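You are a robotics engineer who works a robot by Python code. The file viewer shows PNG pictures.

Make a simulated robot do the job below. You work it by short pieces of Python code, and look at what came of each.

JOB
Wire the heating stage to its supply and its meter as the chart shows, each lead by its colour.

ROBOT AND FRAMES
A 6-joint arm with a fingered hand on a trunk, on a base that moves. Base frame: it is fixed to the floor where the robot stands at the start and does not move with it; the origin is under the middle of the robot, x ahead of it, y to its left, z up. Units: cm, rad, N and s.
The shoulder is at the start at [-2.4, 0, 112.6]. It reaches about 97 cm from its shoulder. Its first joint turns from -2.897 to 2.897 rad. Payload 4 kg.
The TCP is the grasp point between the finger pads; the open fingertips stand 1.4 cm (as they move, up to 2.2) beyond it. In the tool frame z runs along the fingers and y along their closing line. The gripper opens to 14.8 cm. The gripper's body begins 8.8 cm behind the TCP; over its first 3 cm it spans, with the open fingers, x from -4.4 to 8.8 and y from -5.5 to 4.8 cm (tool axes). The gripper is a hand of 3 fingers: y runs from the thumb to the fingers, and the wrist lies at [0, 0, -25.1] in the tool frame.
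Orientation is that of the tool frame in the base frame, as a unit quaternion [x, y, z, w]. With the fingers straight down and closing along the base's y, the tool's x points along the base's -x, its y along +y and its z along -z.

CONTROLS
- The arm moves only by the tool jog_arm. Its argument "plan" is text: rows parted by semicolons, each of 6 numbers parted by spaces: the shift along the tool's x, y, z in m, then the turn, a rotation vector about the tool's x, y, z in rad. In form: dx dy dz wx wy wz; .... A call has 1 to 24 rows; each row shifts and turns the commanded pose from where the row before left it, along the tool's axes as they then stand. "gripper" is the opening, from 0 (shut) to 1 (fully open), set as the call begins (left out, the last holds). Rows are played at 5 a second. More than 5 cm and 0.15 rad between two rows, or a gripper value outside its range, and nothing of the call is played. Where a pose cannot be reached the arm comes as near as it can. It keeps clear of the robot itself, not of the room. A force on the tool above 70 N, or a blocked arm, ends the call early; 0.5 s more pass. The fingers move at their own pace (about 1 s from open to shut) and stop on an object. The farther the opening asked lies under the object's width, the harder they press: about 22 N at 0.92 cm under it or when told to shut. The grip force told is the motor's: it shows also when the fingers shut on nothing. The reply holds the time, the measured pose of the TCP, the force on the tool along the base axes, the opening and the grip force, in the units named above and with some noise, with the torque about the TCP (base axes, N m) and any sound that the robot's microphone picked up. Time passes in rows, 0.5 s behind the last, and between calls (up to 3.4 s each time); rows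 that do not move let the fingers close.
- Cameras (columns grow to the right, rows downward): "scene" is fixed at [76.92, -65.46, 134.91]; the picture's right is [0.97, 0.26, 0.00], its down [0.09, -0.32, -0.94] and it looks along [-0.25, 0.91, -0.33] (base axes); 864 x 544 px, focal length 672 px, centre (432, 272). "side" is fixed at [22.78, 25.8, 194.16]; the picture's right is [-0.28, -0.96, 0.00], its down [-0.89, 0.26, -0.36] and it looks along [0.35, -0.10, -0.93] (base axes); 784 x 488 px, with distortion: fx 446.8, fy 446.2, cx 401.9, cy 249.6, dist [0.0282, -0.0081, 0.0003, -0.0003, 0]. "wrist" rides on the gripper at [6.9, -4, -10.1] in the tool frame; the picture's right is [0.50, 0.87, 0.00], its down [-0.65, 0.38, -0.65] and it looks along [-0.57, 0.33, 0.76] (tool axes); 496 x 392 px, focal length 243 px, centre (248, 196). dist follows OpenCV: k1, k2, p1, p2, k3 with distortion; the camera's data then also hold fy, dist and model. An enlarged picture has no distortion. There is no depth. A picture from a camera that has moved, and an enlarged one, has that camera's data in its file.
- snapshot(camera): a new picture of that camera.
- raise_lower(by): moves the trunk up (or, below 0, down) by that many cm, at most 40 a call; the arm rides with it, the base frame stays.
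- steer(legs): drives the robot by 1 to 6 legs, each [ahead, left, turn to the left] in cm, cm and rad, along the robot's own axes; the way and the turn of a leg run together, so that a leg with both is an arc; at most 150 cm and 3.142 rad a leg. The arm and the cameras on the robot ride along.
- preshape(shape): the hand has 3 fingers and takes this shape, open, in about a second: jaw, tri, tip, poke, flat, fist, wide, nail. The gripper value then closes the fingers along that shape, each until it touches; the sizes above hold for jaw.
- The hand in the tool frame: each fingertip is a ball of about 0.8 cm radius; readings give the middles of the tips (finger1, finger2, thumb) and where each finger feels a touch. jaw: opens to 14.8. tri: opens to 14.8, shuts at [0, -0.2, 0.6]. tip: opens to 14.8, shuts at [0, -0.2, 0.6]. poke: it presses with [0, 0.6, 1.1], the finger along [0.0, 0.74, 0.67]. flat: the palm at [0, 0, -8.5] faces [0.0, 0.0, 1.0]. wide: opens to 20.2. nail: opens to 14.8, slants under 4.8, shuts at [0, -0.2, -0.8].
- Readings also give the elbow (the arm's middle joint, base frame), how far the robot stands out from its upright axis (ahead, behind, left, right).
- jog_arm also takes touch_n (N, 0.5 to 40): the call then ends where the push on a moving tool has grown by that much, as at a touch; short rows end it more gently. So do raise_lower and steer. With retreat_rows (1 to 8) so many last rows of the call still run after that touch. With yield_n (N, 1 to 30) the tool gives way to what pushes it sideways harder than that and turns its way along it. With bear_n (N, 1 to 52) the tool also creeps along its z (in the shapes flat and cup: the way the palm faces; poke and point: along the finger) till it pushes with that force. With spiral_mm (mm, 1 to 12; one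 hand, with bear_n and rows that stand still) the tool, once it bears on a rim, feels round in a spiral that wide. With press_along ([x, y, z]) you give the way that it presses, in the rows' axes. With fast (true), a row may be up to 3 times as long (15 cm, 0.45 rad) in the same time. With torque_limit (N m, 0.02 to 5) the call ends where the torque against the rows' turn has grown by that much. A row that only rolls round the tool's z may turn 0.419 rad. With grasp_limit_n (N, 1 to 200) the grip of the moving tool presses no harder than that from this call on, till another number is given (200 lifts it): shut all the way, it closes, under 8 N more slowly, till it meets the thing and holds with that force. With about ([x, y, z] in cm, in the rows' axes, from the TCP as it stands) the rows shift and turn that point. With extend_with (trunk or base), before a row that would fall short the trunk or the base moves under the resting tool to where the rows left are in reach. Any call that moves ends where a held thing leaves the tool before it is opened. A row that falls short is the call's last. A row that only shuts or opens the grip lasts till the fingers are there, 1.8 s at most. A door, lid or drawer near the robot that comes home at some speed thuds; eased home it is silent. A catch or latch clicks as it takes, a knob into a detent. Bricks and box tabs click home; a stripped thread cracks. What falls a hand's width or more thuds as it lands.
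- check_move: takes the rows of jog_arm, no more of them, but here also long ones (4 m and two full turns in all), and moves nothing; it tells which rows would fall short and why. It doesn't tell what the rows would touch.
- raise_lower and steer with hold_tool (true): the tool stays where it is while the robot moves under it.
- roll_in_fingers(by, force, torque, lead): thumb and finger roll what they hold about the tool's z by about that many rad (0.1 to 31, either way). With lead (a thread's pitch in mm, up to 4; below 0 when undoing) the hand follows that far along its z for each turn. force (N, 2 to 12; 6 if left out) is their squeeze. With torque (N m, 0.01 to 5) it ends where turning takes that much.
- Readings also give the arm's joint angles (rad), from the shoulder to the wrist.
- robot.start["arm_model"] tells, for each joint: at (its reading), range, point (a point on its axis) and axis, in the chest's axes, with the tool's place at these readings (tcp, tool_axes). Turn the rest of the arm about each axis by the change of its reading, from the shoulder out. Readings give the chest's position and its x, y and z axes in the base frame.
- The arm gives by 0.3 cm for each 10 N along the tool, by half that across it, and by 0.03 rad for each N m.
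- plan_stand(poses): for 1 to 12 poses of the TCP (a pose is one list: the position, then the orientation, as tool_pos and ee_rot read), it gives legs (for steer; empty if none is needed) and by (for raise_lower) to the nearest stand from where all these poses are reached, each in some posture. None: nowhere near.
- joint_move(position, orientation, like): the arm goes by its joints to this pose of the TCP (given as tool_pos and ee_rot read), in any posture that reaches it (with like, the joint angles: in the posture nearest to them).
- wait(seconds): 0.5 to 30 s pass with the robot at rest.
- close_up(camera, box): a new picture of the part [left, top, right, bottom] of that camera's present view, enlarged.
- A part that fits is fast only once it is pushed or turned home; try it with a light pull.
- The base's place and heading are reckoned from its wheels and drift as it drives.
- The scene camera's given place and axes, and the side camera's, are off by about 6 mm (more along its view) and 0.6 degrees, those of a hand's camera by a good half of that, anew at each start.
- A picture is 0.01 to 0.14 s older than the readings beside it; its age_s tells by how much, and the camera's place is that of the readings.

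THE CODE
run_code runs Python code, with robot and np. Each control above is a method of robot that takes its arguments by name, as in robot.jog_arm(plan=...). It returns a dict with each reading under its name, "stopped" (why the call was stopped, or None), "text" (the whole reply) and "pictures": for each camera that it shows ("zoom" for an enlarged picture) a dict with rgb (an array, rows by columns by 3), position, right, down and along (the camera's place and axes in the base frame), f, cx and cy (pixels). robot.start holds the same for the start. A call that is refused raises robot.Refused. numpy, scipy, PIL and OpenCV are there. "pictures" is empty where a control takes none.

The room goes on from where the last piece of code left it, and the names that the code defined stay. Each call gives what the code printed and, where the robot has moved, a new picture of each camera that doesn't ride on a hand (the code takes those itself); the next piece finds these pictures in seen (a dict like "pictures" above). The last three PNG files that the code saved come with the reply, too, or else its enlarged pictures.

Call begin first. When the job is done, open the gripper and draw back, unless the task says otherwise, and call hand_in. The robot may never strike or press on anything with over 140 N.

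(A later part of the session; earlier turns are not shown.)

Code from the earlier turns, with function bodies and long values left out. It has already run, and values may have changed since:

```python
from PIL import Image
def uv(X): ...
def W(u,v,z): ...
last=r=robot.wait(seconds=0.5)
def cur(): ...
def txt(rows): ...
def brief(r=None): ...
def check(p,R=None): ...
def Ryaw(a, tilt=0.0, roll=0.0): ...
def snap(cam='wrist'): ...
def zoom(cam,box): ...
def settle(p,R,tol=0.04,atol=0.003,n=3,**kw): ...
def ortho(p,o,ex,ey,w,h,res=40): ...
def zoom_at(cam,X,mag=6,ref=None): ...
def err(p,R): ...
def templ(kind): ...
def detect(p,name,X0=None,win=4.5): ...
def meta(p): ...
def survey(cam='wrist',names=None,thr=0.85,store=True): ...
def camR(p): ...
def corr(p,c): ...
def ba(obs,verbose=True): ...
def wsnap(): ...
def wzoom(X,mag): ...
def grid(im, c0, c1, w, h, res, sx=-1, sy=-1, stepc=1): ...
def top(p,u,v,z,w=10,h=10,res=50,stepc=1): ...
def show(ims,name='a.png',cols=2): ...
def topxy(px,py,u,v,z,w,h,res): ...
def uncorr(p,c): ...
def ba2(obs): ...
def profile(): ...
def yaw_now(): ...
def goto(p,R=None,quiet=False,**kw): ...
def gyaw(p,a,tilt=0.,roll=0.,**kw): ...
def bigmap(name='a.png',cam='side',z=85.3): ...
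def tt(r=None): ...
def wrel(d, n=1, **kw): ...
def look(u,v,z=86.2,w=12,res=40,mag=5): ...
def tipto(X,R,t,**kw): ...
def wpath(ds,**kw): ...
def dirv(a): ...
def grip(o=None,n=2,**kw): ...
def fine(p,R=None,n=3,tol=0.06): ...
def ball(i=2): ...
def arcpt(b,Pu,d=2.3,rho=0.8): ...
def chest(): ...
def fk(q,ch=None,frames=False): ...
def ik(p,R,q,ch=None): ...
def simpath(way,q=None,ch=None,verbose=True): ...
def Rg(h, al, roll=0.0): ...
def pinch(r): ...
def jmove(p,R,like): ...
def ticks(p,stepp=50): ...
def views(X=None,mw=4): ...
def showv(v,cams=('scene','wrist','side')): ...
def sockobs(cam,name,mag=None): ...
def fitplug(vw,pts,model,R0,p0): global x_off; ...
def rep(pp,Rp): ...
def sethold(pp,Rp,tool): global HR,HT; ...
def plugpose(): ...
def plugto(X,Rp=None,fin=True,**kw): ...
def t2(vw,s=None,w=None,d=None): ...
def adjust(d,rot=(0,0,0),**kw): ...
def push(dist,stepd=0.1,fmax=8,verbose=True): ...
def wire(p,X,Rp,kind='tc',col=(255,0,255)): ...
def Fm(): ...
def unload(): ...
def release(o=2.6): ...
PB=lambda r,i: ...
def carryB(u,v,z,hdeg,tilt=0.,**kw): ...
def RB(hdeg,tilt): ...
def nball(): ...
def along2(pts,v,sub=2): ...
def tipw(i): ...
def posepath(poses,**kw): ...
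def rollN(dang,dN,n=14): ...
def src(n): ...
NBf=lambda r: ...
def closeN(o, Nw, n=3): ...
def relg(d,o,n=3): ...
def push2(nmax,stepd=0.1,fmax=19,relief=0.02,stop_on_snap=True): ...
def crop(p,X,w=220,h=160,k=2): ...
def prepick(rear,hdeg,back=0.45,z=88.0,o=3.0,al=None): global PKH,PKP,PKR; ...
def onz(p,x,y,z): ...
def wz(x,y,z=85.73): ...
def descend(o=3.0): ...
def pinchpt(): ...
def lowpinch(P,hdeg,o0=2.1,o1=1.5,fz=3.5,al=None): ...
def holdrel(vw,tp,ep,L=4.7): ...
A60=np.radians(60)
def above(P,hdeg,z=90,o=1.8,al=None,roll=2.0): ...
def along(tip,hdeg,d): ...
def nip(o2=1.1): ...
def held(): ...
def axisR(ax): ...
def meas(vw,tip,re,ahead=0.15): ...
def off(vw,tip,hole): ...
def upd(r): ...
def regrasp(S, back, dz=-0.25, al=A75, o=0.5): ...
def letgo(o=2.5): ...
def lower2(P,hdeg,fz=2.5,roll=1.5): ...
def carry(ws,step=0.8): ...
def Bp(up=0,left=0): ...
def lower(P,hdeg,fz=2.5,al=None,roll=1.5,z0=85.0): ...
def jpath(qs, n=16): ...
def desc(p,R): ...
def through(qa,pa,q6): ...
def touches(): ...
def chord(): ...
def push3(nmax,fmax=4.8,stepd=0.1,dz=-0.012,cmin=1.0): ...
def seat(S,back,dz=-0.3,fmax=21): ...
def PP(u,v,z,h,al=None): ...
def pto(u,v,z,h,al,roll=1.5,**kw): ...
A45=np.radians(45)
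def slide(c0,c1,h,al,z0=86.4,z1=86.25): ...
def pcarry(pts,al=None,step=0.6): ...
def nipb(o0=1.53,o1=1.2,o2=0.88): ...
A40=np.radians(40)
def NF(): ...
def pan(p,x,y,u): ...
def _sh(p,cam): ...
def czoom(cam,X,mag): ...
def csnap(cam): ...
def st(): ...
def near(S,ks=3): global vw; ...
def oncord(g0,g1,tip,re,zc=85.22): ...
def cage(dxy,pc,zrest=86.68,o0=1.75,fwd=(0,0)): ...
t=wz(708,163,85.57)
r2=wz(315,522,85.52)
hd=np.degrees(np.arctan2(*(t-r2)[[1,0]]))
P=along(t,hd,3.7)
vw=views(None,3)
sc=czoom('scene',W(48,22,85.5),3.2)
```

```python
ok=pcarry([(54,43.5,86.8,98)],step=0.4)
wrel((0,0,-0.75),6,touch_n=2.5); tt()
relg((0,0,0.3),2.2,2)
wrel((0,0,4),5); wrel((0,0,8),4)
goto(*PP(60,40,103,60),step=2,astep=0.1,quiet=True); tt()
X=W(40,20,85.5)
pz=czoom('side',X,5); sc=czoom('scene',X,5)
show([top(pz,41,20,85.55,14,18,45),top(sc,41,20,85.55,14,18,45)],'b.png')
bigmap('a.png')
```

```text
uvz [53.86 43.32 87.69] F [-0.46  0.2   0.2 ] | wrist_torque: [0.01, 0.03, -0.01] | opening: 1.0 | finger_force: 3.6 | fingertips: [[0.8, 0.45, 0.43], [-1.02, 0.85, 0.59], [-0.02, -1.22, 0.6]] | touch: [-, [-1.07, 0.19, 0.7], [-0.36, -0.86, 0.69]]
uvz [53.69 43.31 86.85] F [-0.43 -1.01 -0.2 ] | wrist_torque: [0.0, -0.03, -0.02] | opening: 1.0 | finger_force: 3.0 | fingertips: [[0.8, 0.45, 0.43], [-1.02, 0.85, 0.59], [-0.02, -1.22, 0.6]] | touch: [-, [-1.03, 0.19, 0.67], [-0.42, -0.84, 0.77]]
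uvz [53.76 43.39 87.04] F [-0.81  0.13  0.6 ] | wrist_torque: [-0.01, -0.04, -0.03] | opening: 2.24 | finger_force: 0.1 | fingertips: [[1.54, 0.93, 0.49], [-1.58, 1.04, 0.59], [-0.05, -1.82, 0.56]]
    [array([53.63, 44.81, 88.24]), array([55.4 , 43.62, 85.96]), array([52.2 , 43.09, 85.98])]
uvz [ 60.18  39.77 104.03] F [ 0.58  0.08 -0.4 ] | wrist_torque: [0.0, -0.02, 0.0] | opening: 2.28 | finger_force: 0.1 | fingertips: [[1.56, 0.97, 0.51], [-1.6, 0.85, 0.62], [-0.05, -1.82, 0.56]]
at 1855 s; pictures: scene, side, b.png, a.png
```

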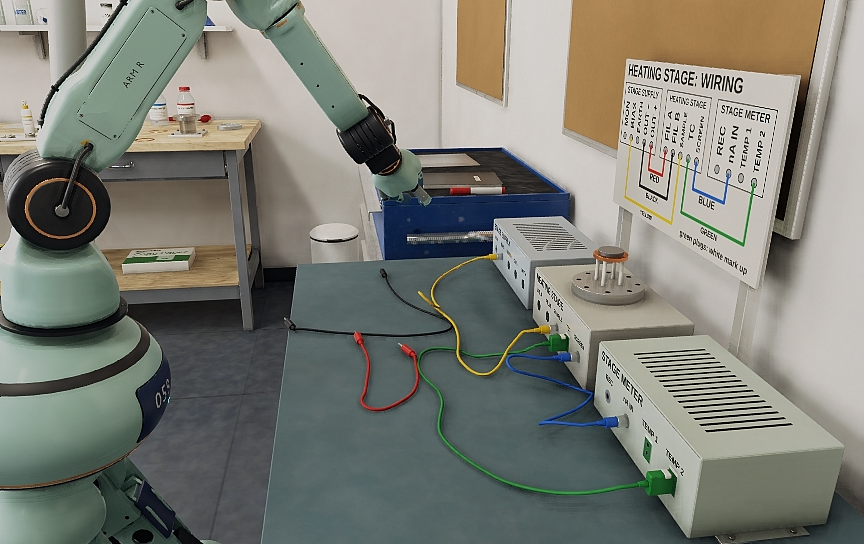

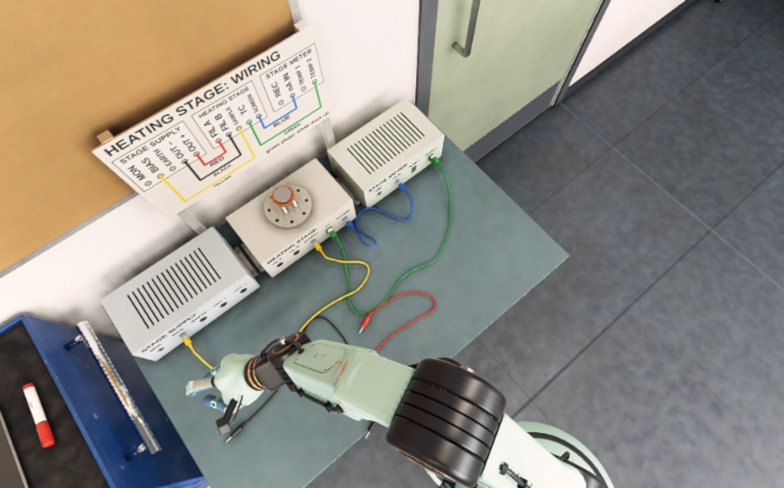

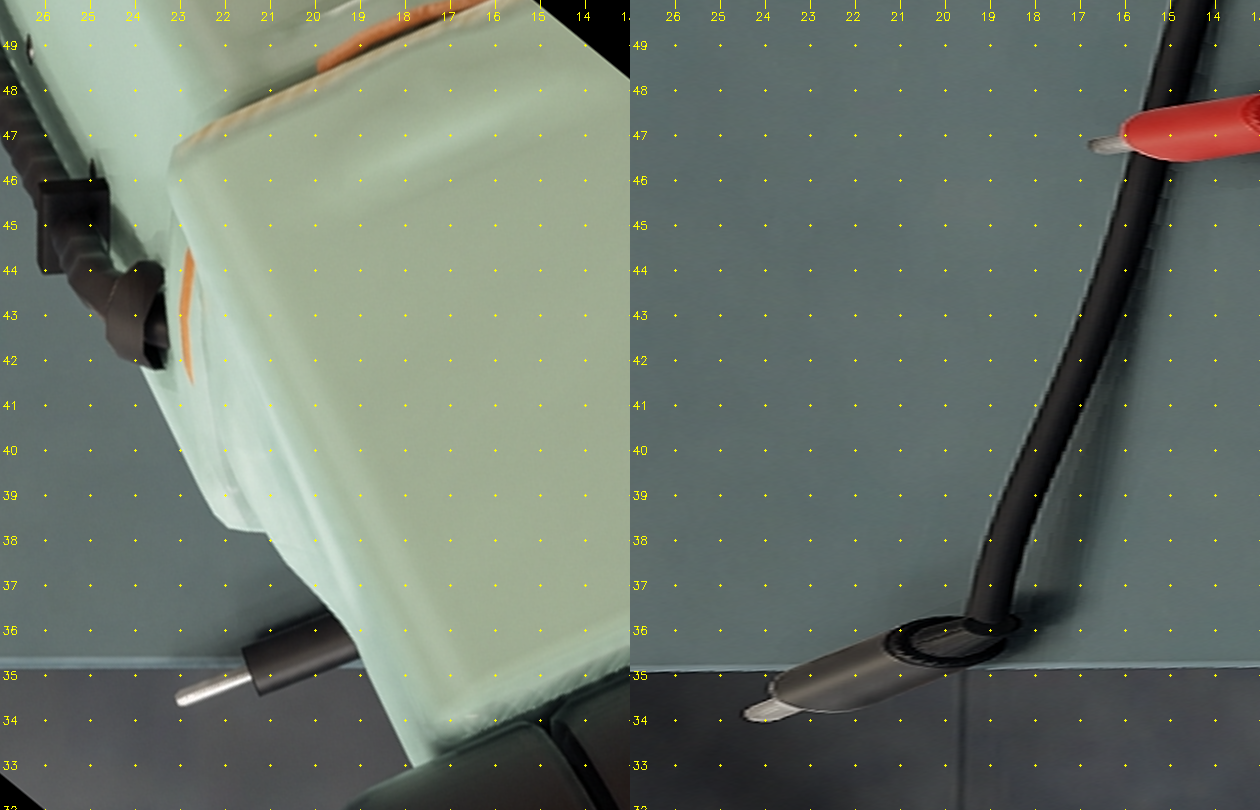

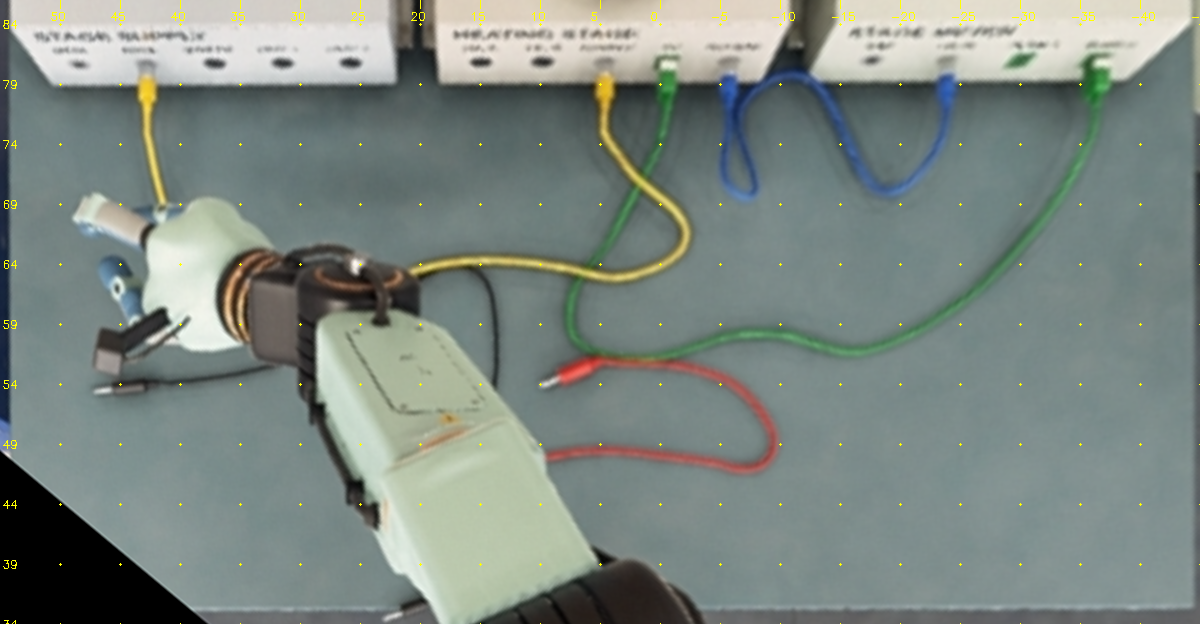

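```python
P=along((34.45,23.05),110,3.3); print(P)
ws=[PP(48,28,103,95,A45),PP(*P,96,110,A40)]
q,ok=simpath(ws+[PP(*P,86,110,A40),PP(39,21,85.8,110),PP(42,27,88,100),PP(50,28,93,65,A60),PP(62,27,94,30,A60),PP(71,20,93,0,A60)])
if ok:
    for p,R in ws: goto(p,R,step=2.5,astep=0.1,quiet=True)
    pto(*P,88.6,110,A40,step=0.8,touch_n=4)
    vw=views(W(*P,85.7),2.5); showv(vw)
```

```text
[35.58 19.95]
[ 47.98  28.19 104.01] q [-0.19  0.28  2.07 -2.09 -0.91  1.94] maxstep 0.15 min|q6| 0.54 
[35.48 20.21 96.99] q [-0.07  0.25  2.39 -2.2  -0.86  1.53] maxstep 0.05 min|q6| 0.86 
[35.48 20.21 86.99] q [-0.07  0.56  2.37 -1.96 -0.72  1.18] maxstep 0.07 min|q6| 0.72 
[39.   21.01 86.83] q [ 0.02  0.74  2.17 -2.02 -1.01  1.17] maxstep 0.10 min|q6| 0.82 
[42.   27.01 89.03] q [-0.11  0.67  2.2  -1.75 -0.97  1.22] maxstep 0.09 min|q6| 0.97 
[49.97 27.93 94.03] q [-0.16  0.55  2.37 -1.03 -0.97  1.14] maxstep 0.11 min|q6| 0.97 
[61.93 26.96 95.03] q [-0.36  0.56  2.24 -0.18 -0.82  1.04] maxstep 0.13 min|q6| 0.82 
[70.92 20.   94.03] q [-0.39  0.67  2.    0.54 -0.74  0.79] maxstep 0.13 min|q6| 0.74 
   pinch [35.42 20.06 88.35] F [ 0.43 -0.51  0.6 ] []
at 1862 s; pictures: scene, side, a.png, b.png, c.png
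```

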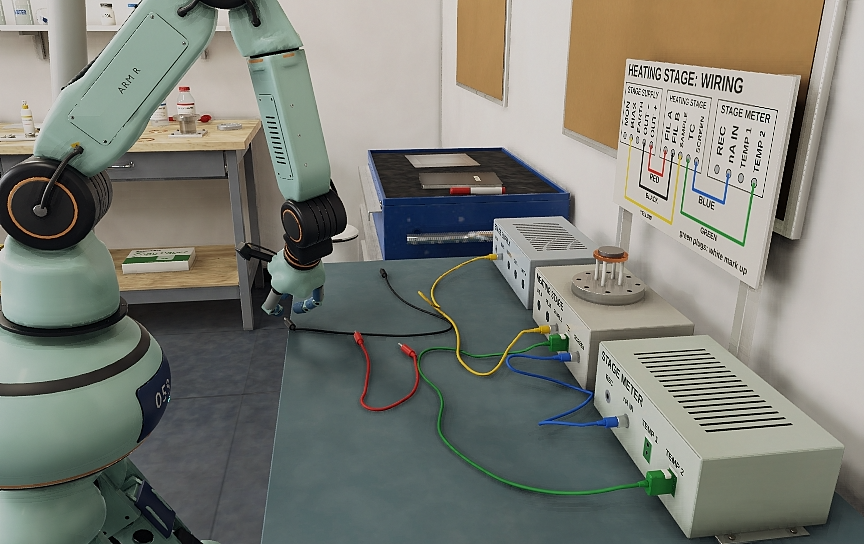

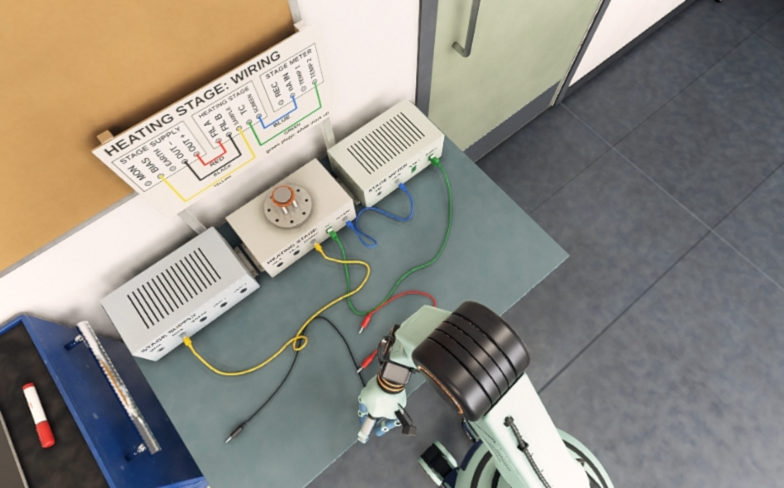

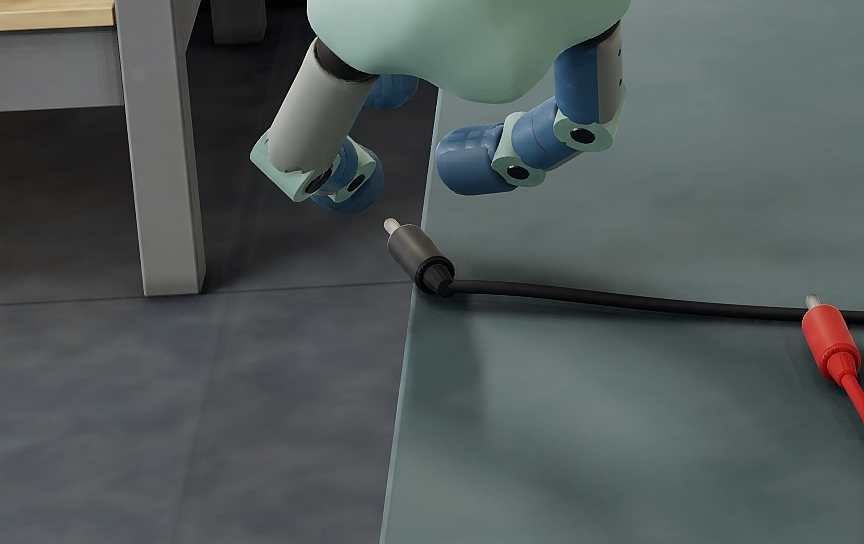

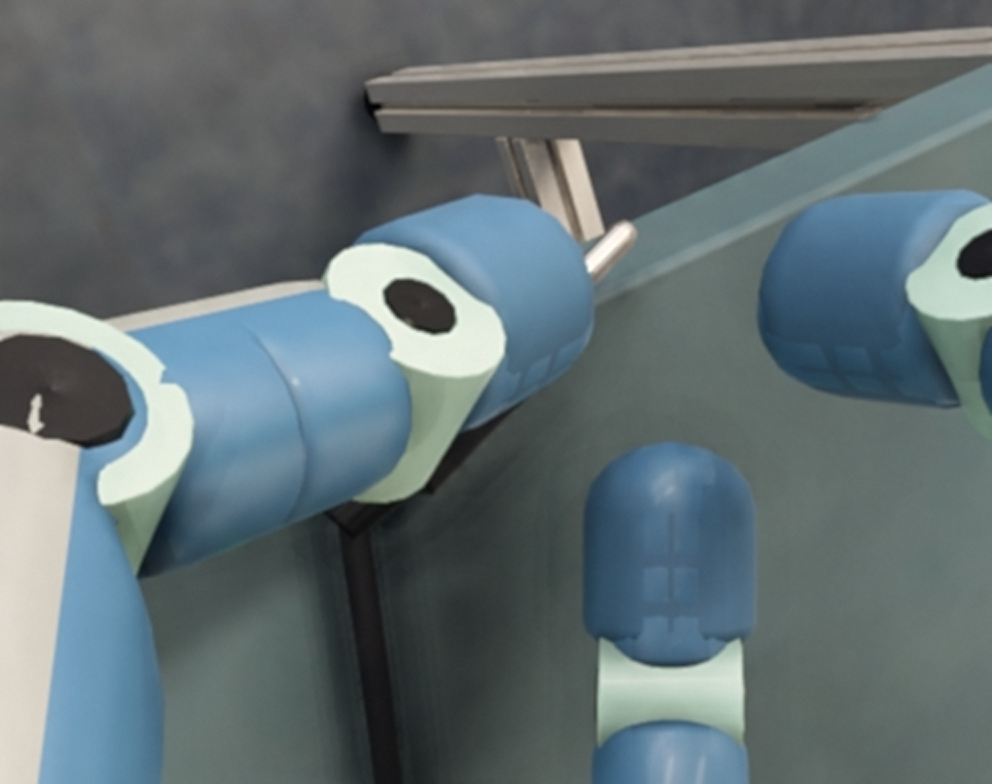

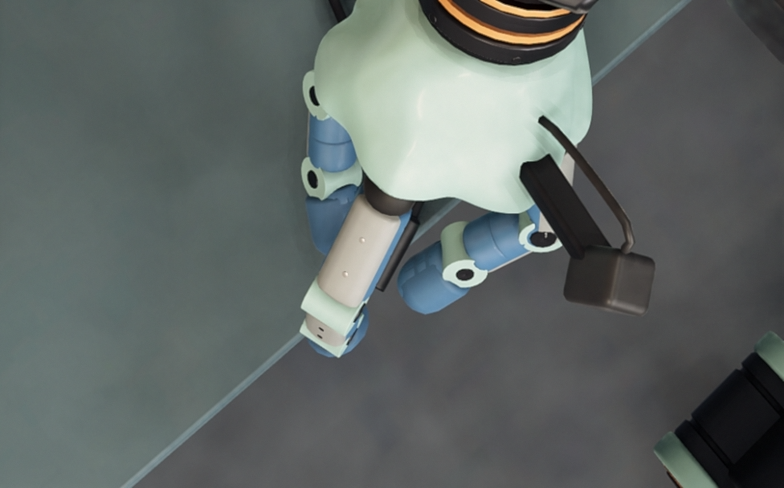

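```python
t=wz(628,229,85.57); r2=wz(345,522,85.55); print(t,r2,uv(t2(vw,s=(389,223),w=(628,229))[0]),uv(t2(vw,s=(445,288),w=(345,522))[0]))
hd=np.degrees(np.arctan2(*(t-r2)[[1,0]])); P=along(t,hd,3.45); print(hd,P)
grip(1.85,3)
A50=np.radians(50)
pto(*P,87.6,hd,A50,roll=-6,step=0.3,astep=0.04,touch_n=3); print([tipw(i) for i in range(3)])
fine(W(*P,87.4)-cur()[1]@pinchpt(),n=2,tol=0.08)
pto(*P,86.2,hd,A50,roll=-6,step=0.13,touch_n=2.5); print([tipw(i) for i in range(3)])
vw=views(W(*P,85.7),3); showv(vw)
```

```text
[34.35 22.49 85.57] [36.34 17.57 85.55] [34.23 22.1  86.35] [36.14 17.47 86.2 ]
112.0269667305174 [35.64 19.29]
   pinch [35.79 19.49 87.59] F [-0.26 -0.87  0.3 ] []
[array([34.92, 20.85, 89.56]), array([37.21, 20.12, 87.74]), array([34.37, 18.86, 87.43])]
   pinch [35.58 19.28 86.2 ] F [ 0.76 -0.76  0.  ] []
[array([34.71, 20.64, 88.16]), array([37.  , 19.91, 86.35]), array([34.16, 18.65, 86.04])]
at 1868 s; pictures: scene, side, a.png, b.png, c.png
```

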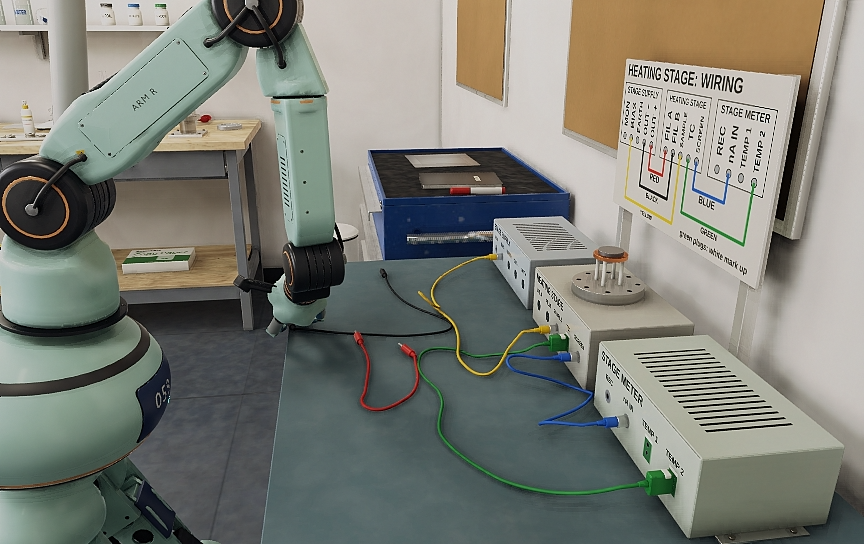

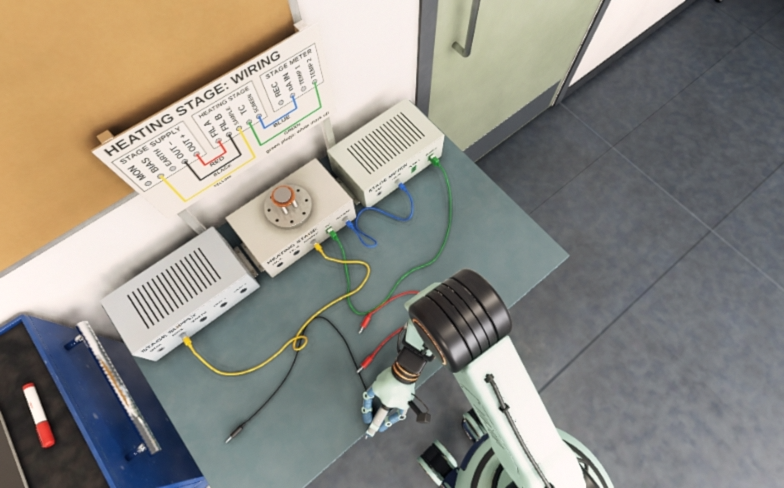

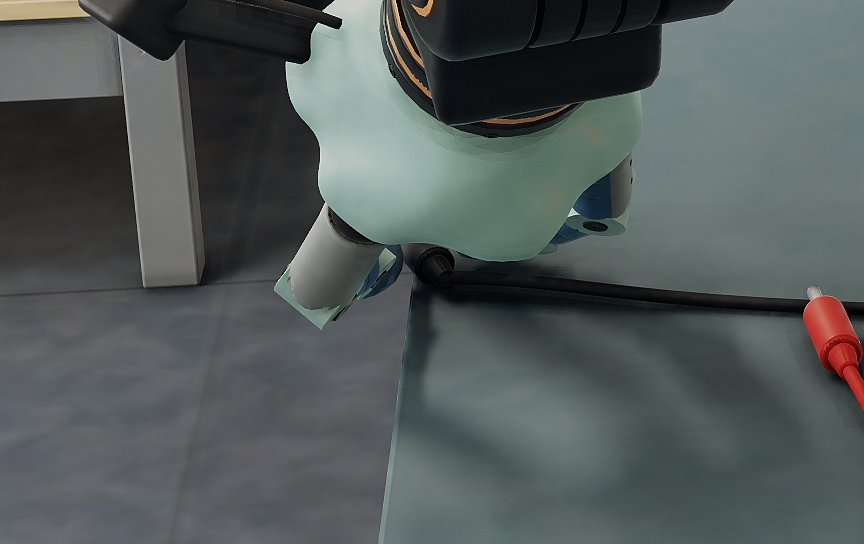

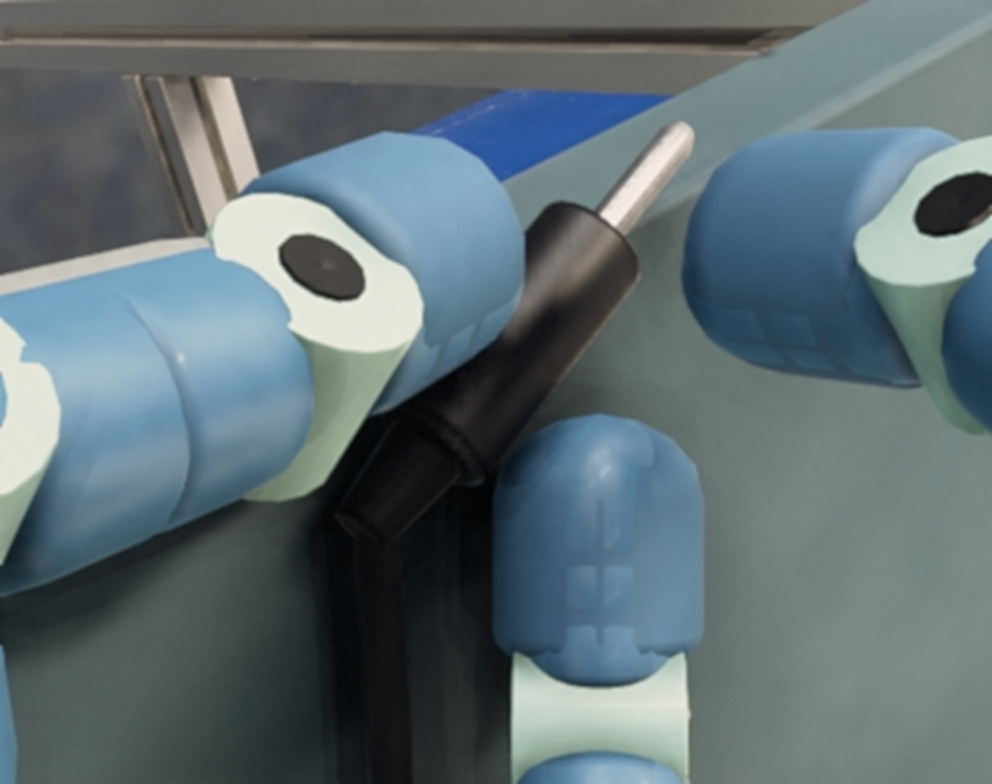

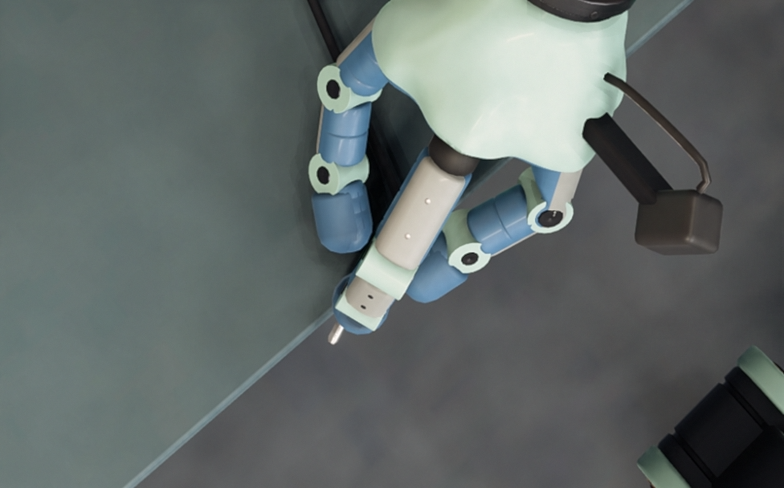

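```python
vw=views(); showv(vw); tt(); print([tipw(i) for i in range(3)])
```

```text
uvz [35.38 19.31 87.25] F [ 0.76 -0.76  0.  ] | wrist_torque: [0.0, 0.02, -0.02] | opening: 1.77 | finger_force: 0.1 | fingertips: [[1.45, 0.81, 0.55], [-1.55, 0.98, 0.65], [-0.04, -1.75, 0.56]]
[array([34.71, 20.64, 88.16]), array([37.  , 19.91, 86.35]), array([34.16, 18.65, 86.04])]
at 1868 s; pictures: a.png, b.png, c.png
```

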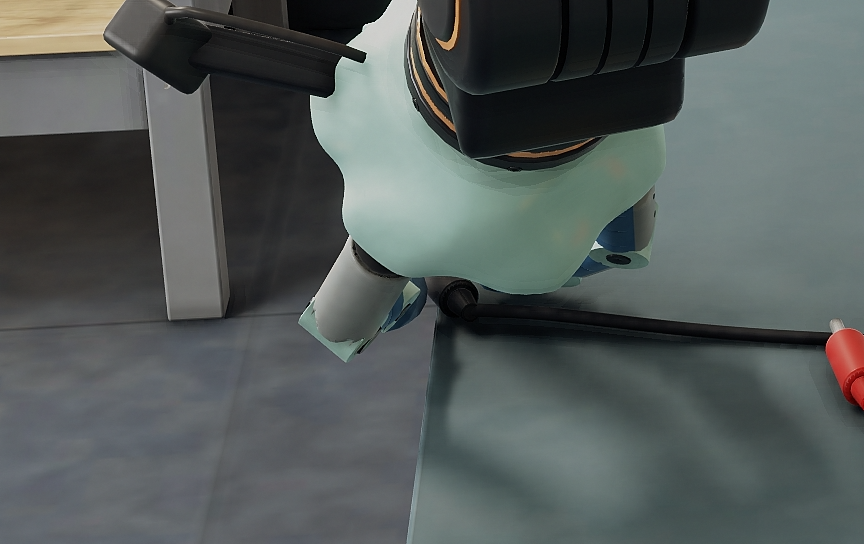

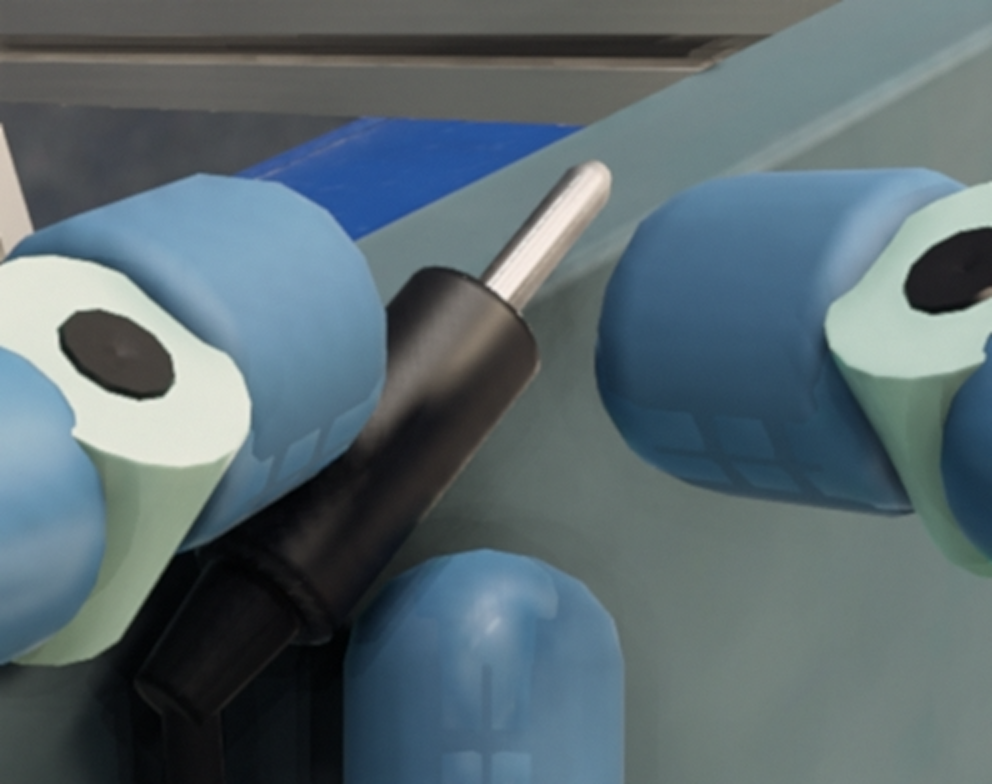

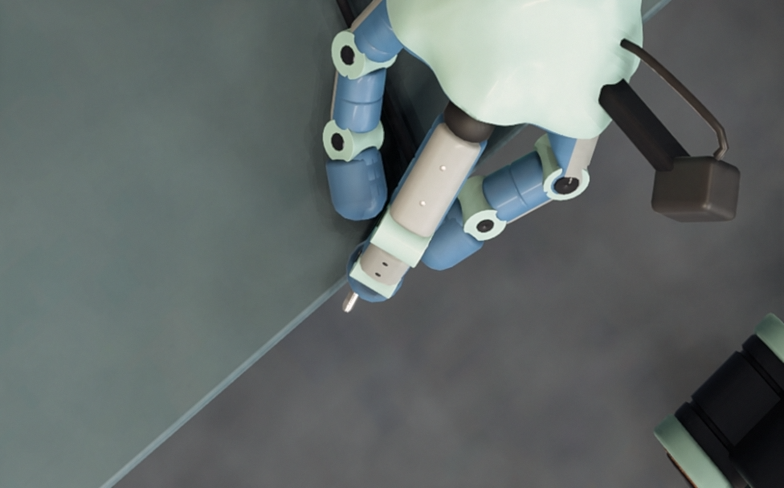

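```python
for i in range(8):
    wrel((0,0,-0.1),2); F=Fm(); print(F,tipw(1),tipw(2),[l for l in last['text'].split('\n') if l.startswith('touch')])
    if F[2]>1.8 or tipw(1)[2]<85.82: break
vw=views(); showv(vw)
```

```text
[ 0.18 -0.11 -0.13] [37.24 19.87 86.22] [34.41 18.61 85.91] []
[-0.09  0.09 -0.1 ] [37.2  19.92 86.01] [34.36 18.66 85.7 ] []
[ 0.11  0.44 -0.18] [37.23 19.96 86.17] [34.39 18.7  85.86] []
[-0.02  0.27  0.22] [37.2  19.99 86.03] [34.36 18.73 85.72] []
[-0.4   0.06 -0.04] [37.34 19.97 85.85] [34.5  18.71 85.54] []
[0.15 0.05 1.16] [37.17 19.85 85.87] [34.41 18.62 85.45] ['touch: [-, [-1.52, 0.42, 1.46], -]']
[-0.17  0.87  2.36] [37.01 19.84 85.73] [34.31 18.63 85.39] ['touch: [-, [-1.54, 0.35, 1.58], -]']
at 1878 s; pictures: scene, side, a.png, b.png, c.png
```

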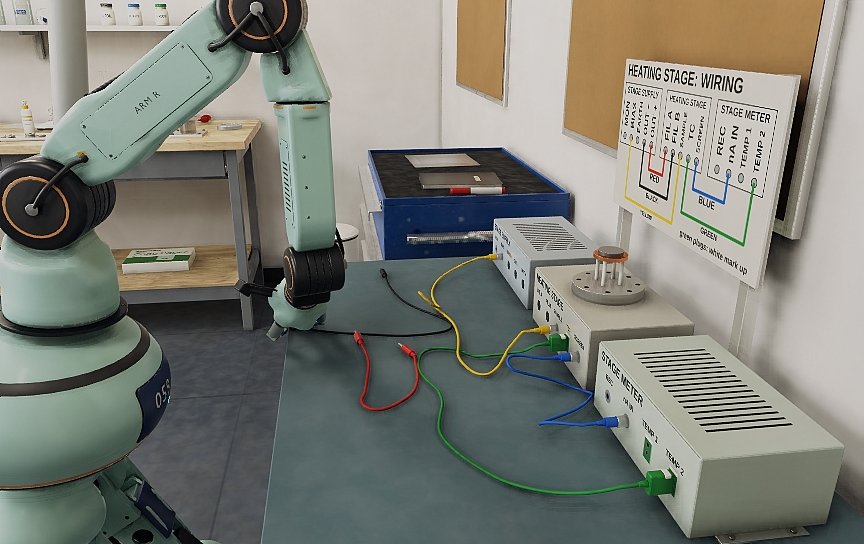

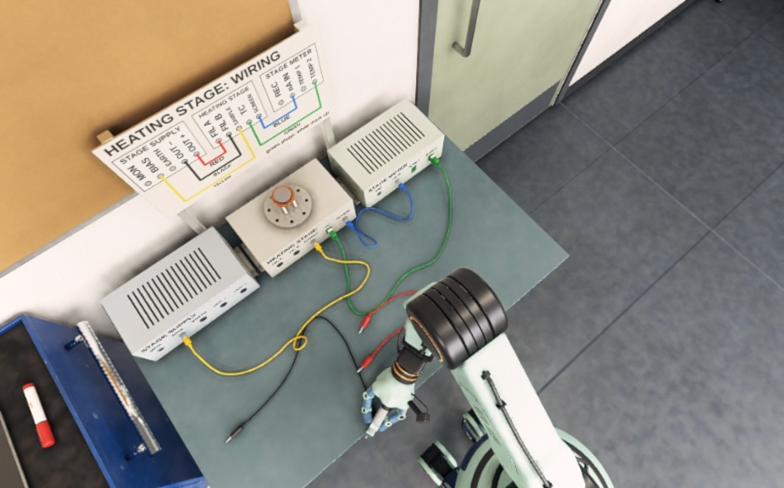

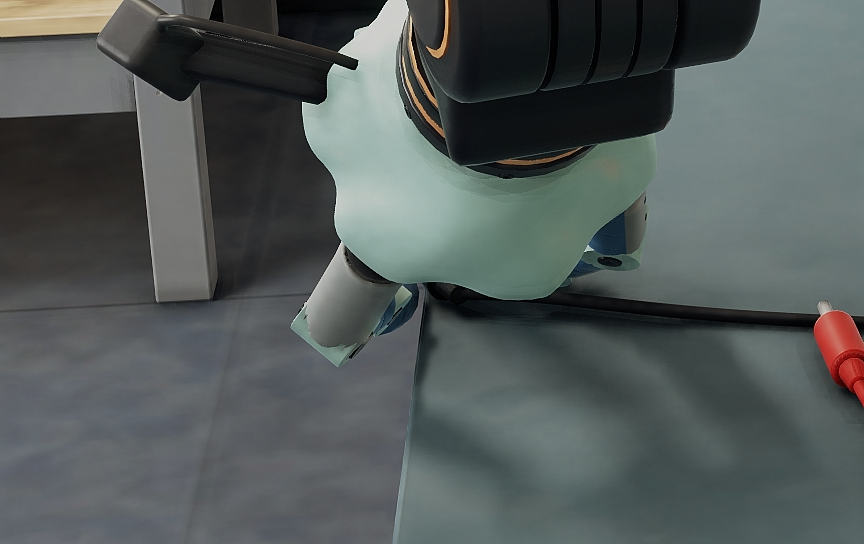

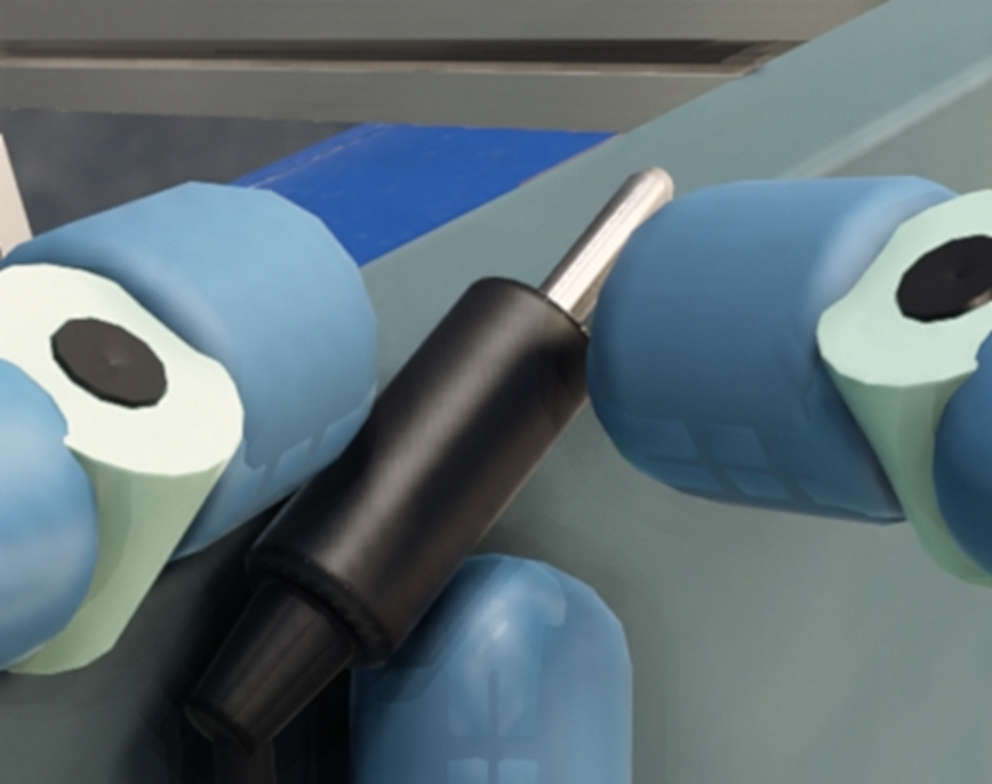

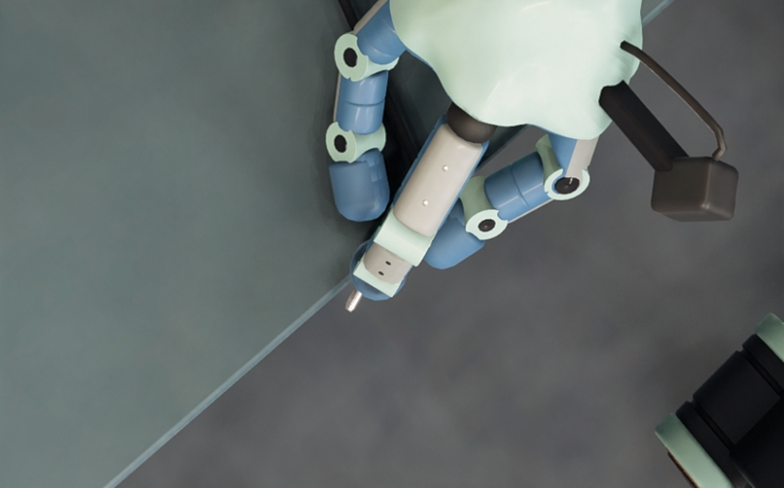

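```python
pc=(tipw(1)+tipw(2))/2
for z in (85.55,85.8):
    tp=wz(660,180,z); bf=wz(535,310,z); br=wz(318,608,z); rp=wz(225,715,z)
    print(z,tp,bf,br,rp,'L',np.linalg.norm(tp-rp), 'h',np.degrees(np.arctan2(*(tp-rp)[[1,0]])))
    ax=(tp-rp)/np.linalg.norm(tp-rp); print('pinch from tip',(tp-pc)@ax,'body front',(tp-bf)@ax,'body rear',(tp-br)@ax,'lat',np.cross(ax,pc-tp)[2])
print(t2(vw,w=(660,180),d=(349,309)))
t,e=t2(vw,w=(660,180),d=(349,309)); print(uv(t),pc)
```

```text
85.55 [34.36 22.59 85.55] [34.81 21.02 85.55] [35.97 18.49 85.55] [36.28 17.55 85.55] L 5.397750482922964 h 110.89196643139091
pinch from tip 3.6012535674047896 body front 1.627675053695605 body rear 4.408111046882343 lat -0.021744107511388888
85.8 [34.25 22.29 85.8 ] [34.69 20.76 85.8 ] [35.81 18.3  85.8 ] [36.12 17.38 85.8 ] L 5.253780926536874 h 110.89196643139088
pinch from tip 3.361375782075061 body front 1.5842614768430532 body rear 4.290537292050938 lat -0.22953759234055138
(array([22.58, 34.8 , 85.17]), [0.03, 0.03])
[34.49 23.05 85.17] [35.66 19.23 85.56]
at 1878 s; pictures: none, as the robot has not moved
```

```python
relg((0,0,-0.08),1.45,2); st()
relg((0,0,-0.05),1.12,2); st(); print(Fm())
vw=views(); showv(vw)
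```

```text
uvz [35.46 19.24 86.62] F [0.43 0.25 2.1 ] | wrist_torque: [0.01, -0.02, -0.04] | opening: 1.35 | finger_force: 0.0 | fingertips: [[1.29, 0.8, 0.62], [-1.21, 0.83, 0.56], [0.02, -1.63, 0.57]] | touch: [-, [-1.26, 0.35, 1.31], -]
    [array([34.89, 20.57, 87.39]), array([36.75, 19.79, 85.92]), array([34.27, 18.68, 85.5 ])]
chord 0.00 NF 2.75 ff 0.0 f1 [1.29, 0.8, 0.62] ['touch: [-, [-1.26, 0.35, 1.31], -]']
uvz [35.57 19.26 86.48] F [1.17 0.69 0.5 ] | wrist_torque: [-0.02, 0.02, -0.02] | opening: 1.3 | finger_force: 2.7 | fingertips: [[0.91, 0.47, 0.4], [-1.18, 0.88, 0.61], [-0.06, -1.49, 0.62]] | touch: [-, [-0.77, 0.23, 0.62], [-0.28, -0.85, 0.59]]
    [array([35.11, 20.11, 87.  ]), array([36.86, 19.88, 85.79]), array([34.51, 18.8 , 85.35])]
chord 1.19 NF 2.62 ff 2.7 f1 [0.91, 0.47, 0.4] ['touch: [-, [-0.77, 0.23, 0.62], [-0.28, -0.85, 0.59]]']
[ 0.03 -0.37  0.51]
at 1881 s; pictures: scene, side, a.png, b.png, c.png
```

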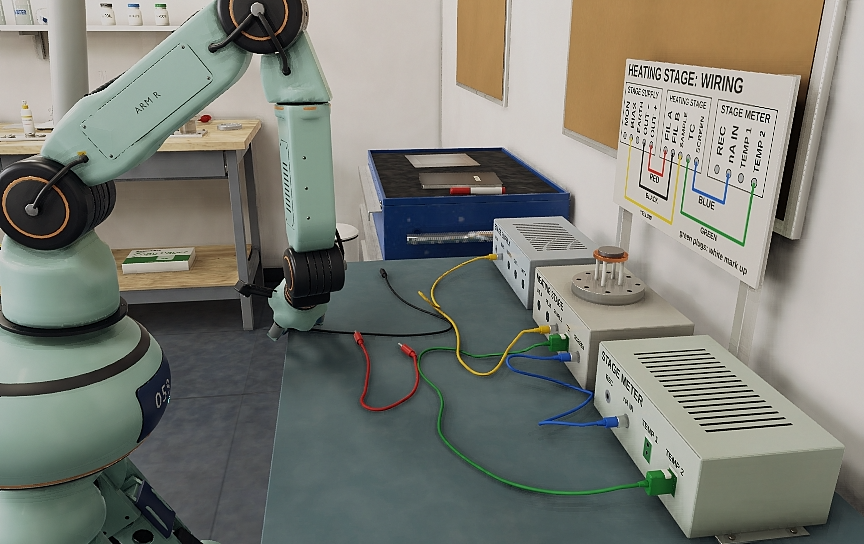

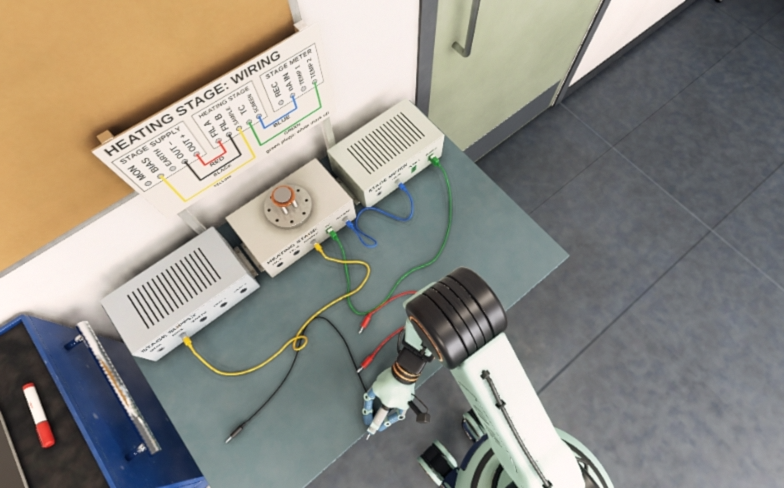

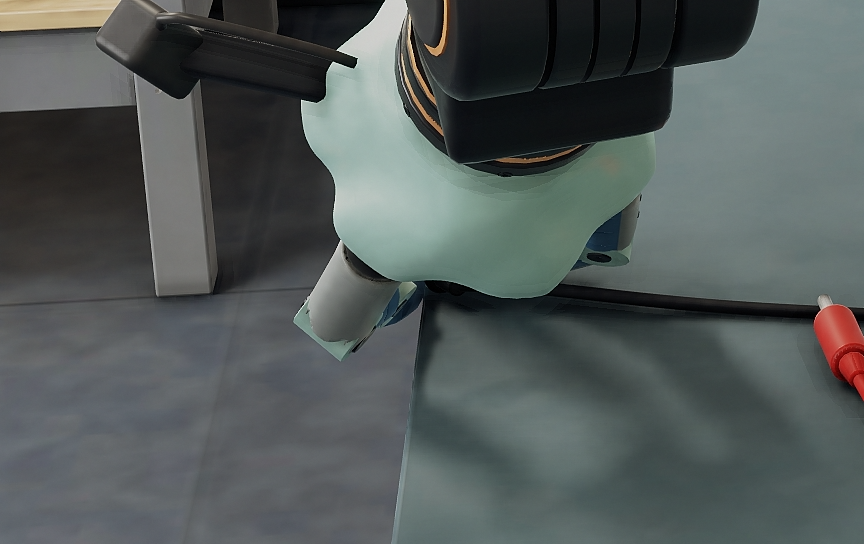

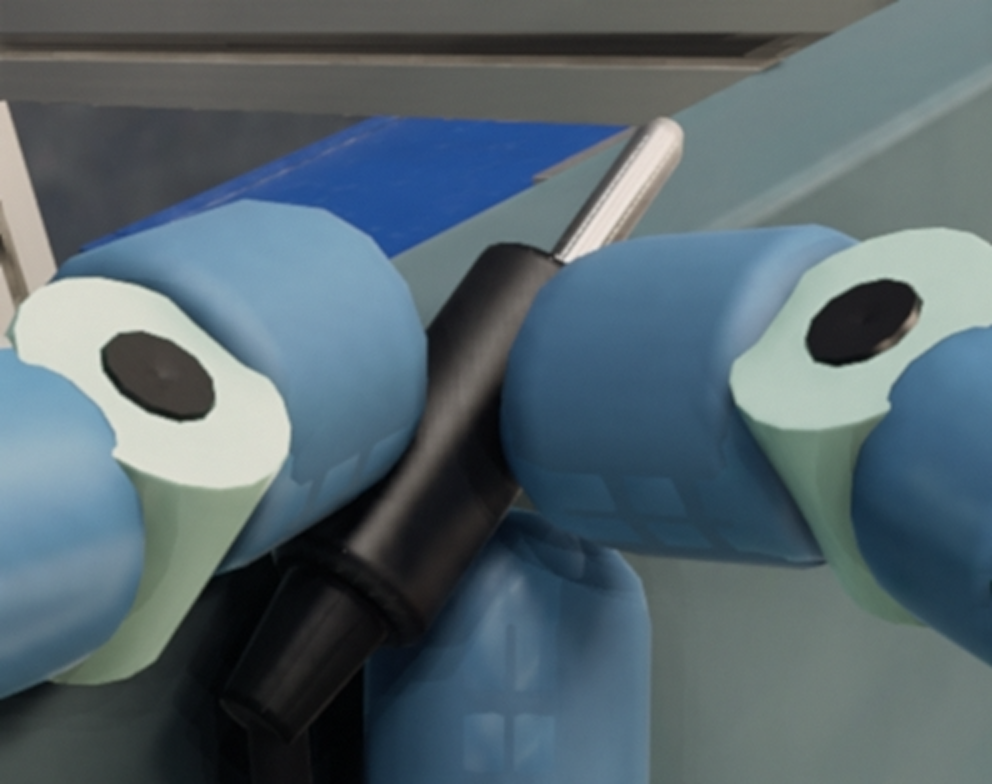

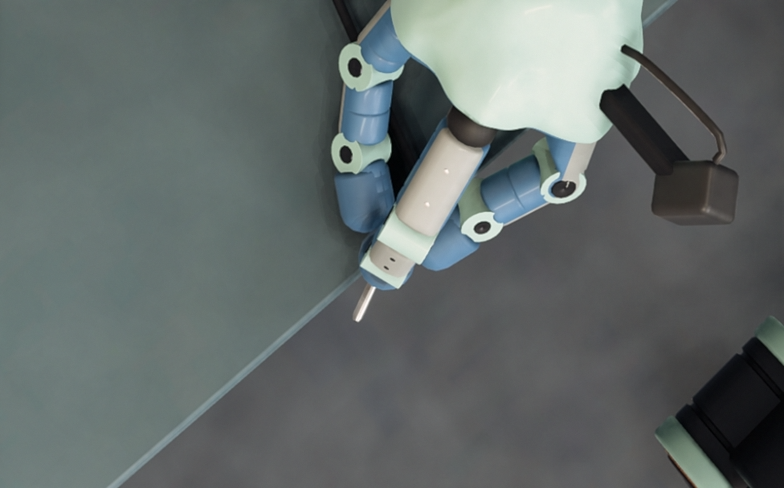

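```python
relg((0,0,0.05),0.78,2); st()
wrel((0.2,0,0.5),4); st()
vw=views(); showv(vw)
```

```text
uvz [35.55 19.26 86.52] F [-1.18 -0.47  1.8 ] | wrist_torque: [0.01, 0.03, -0.01] | opening: 1.22 | finger_force: 7.8 | fingertips: [[0.57, 0.35, 0.21], [-0.87, 0.84, 0.46], [0.01, -1.31, 0.59]] | touch: [[0.37, 0.22, 1.09], [-0.68, 0.18, 0.47], [-0.17, -0.78, 0.67]]
    [array([35.31, 19.8 , 86.9 ]), array([36.62, 19.84, 86.09]), array([34.56, 18.91, 85.53])]
chord 1.11 NF 2.33 ff 7.8 f1 [0.57, 0.35, 0.21] ['touch: [[0.37, 0.22, 1.09], [-0.68, 0.18, 0.47], [-0.17, -0.78, 0.67]]']
chord 1.23 NF 2.33 ff 7.2 f1 [0.58, 0.31, 0.2] ['touch: [[0.18, 0.11, 0.85], [-0.73, 0.19, 0.42], [-0.25, -0.92, 0.67]]']
at 1883 s; pictures: scene, side, a.png, b.png, c.png
```

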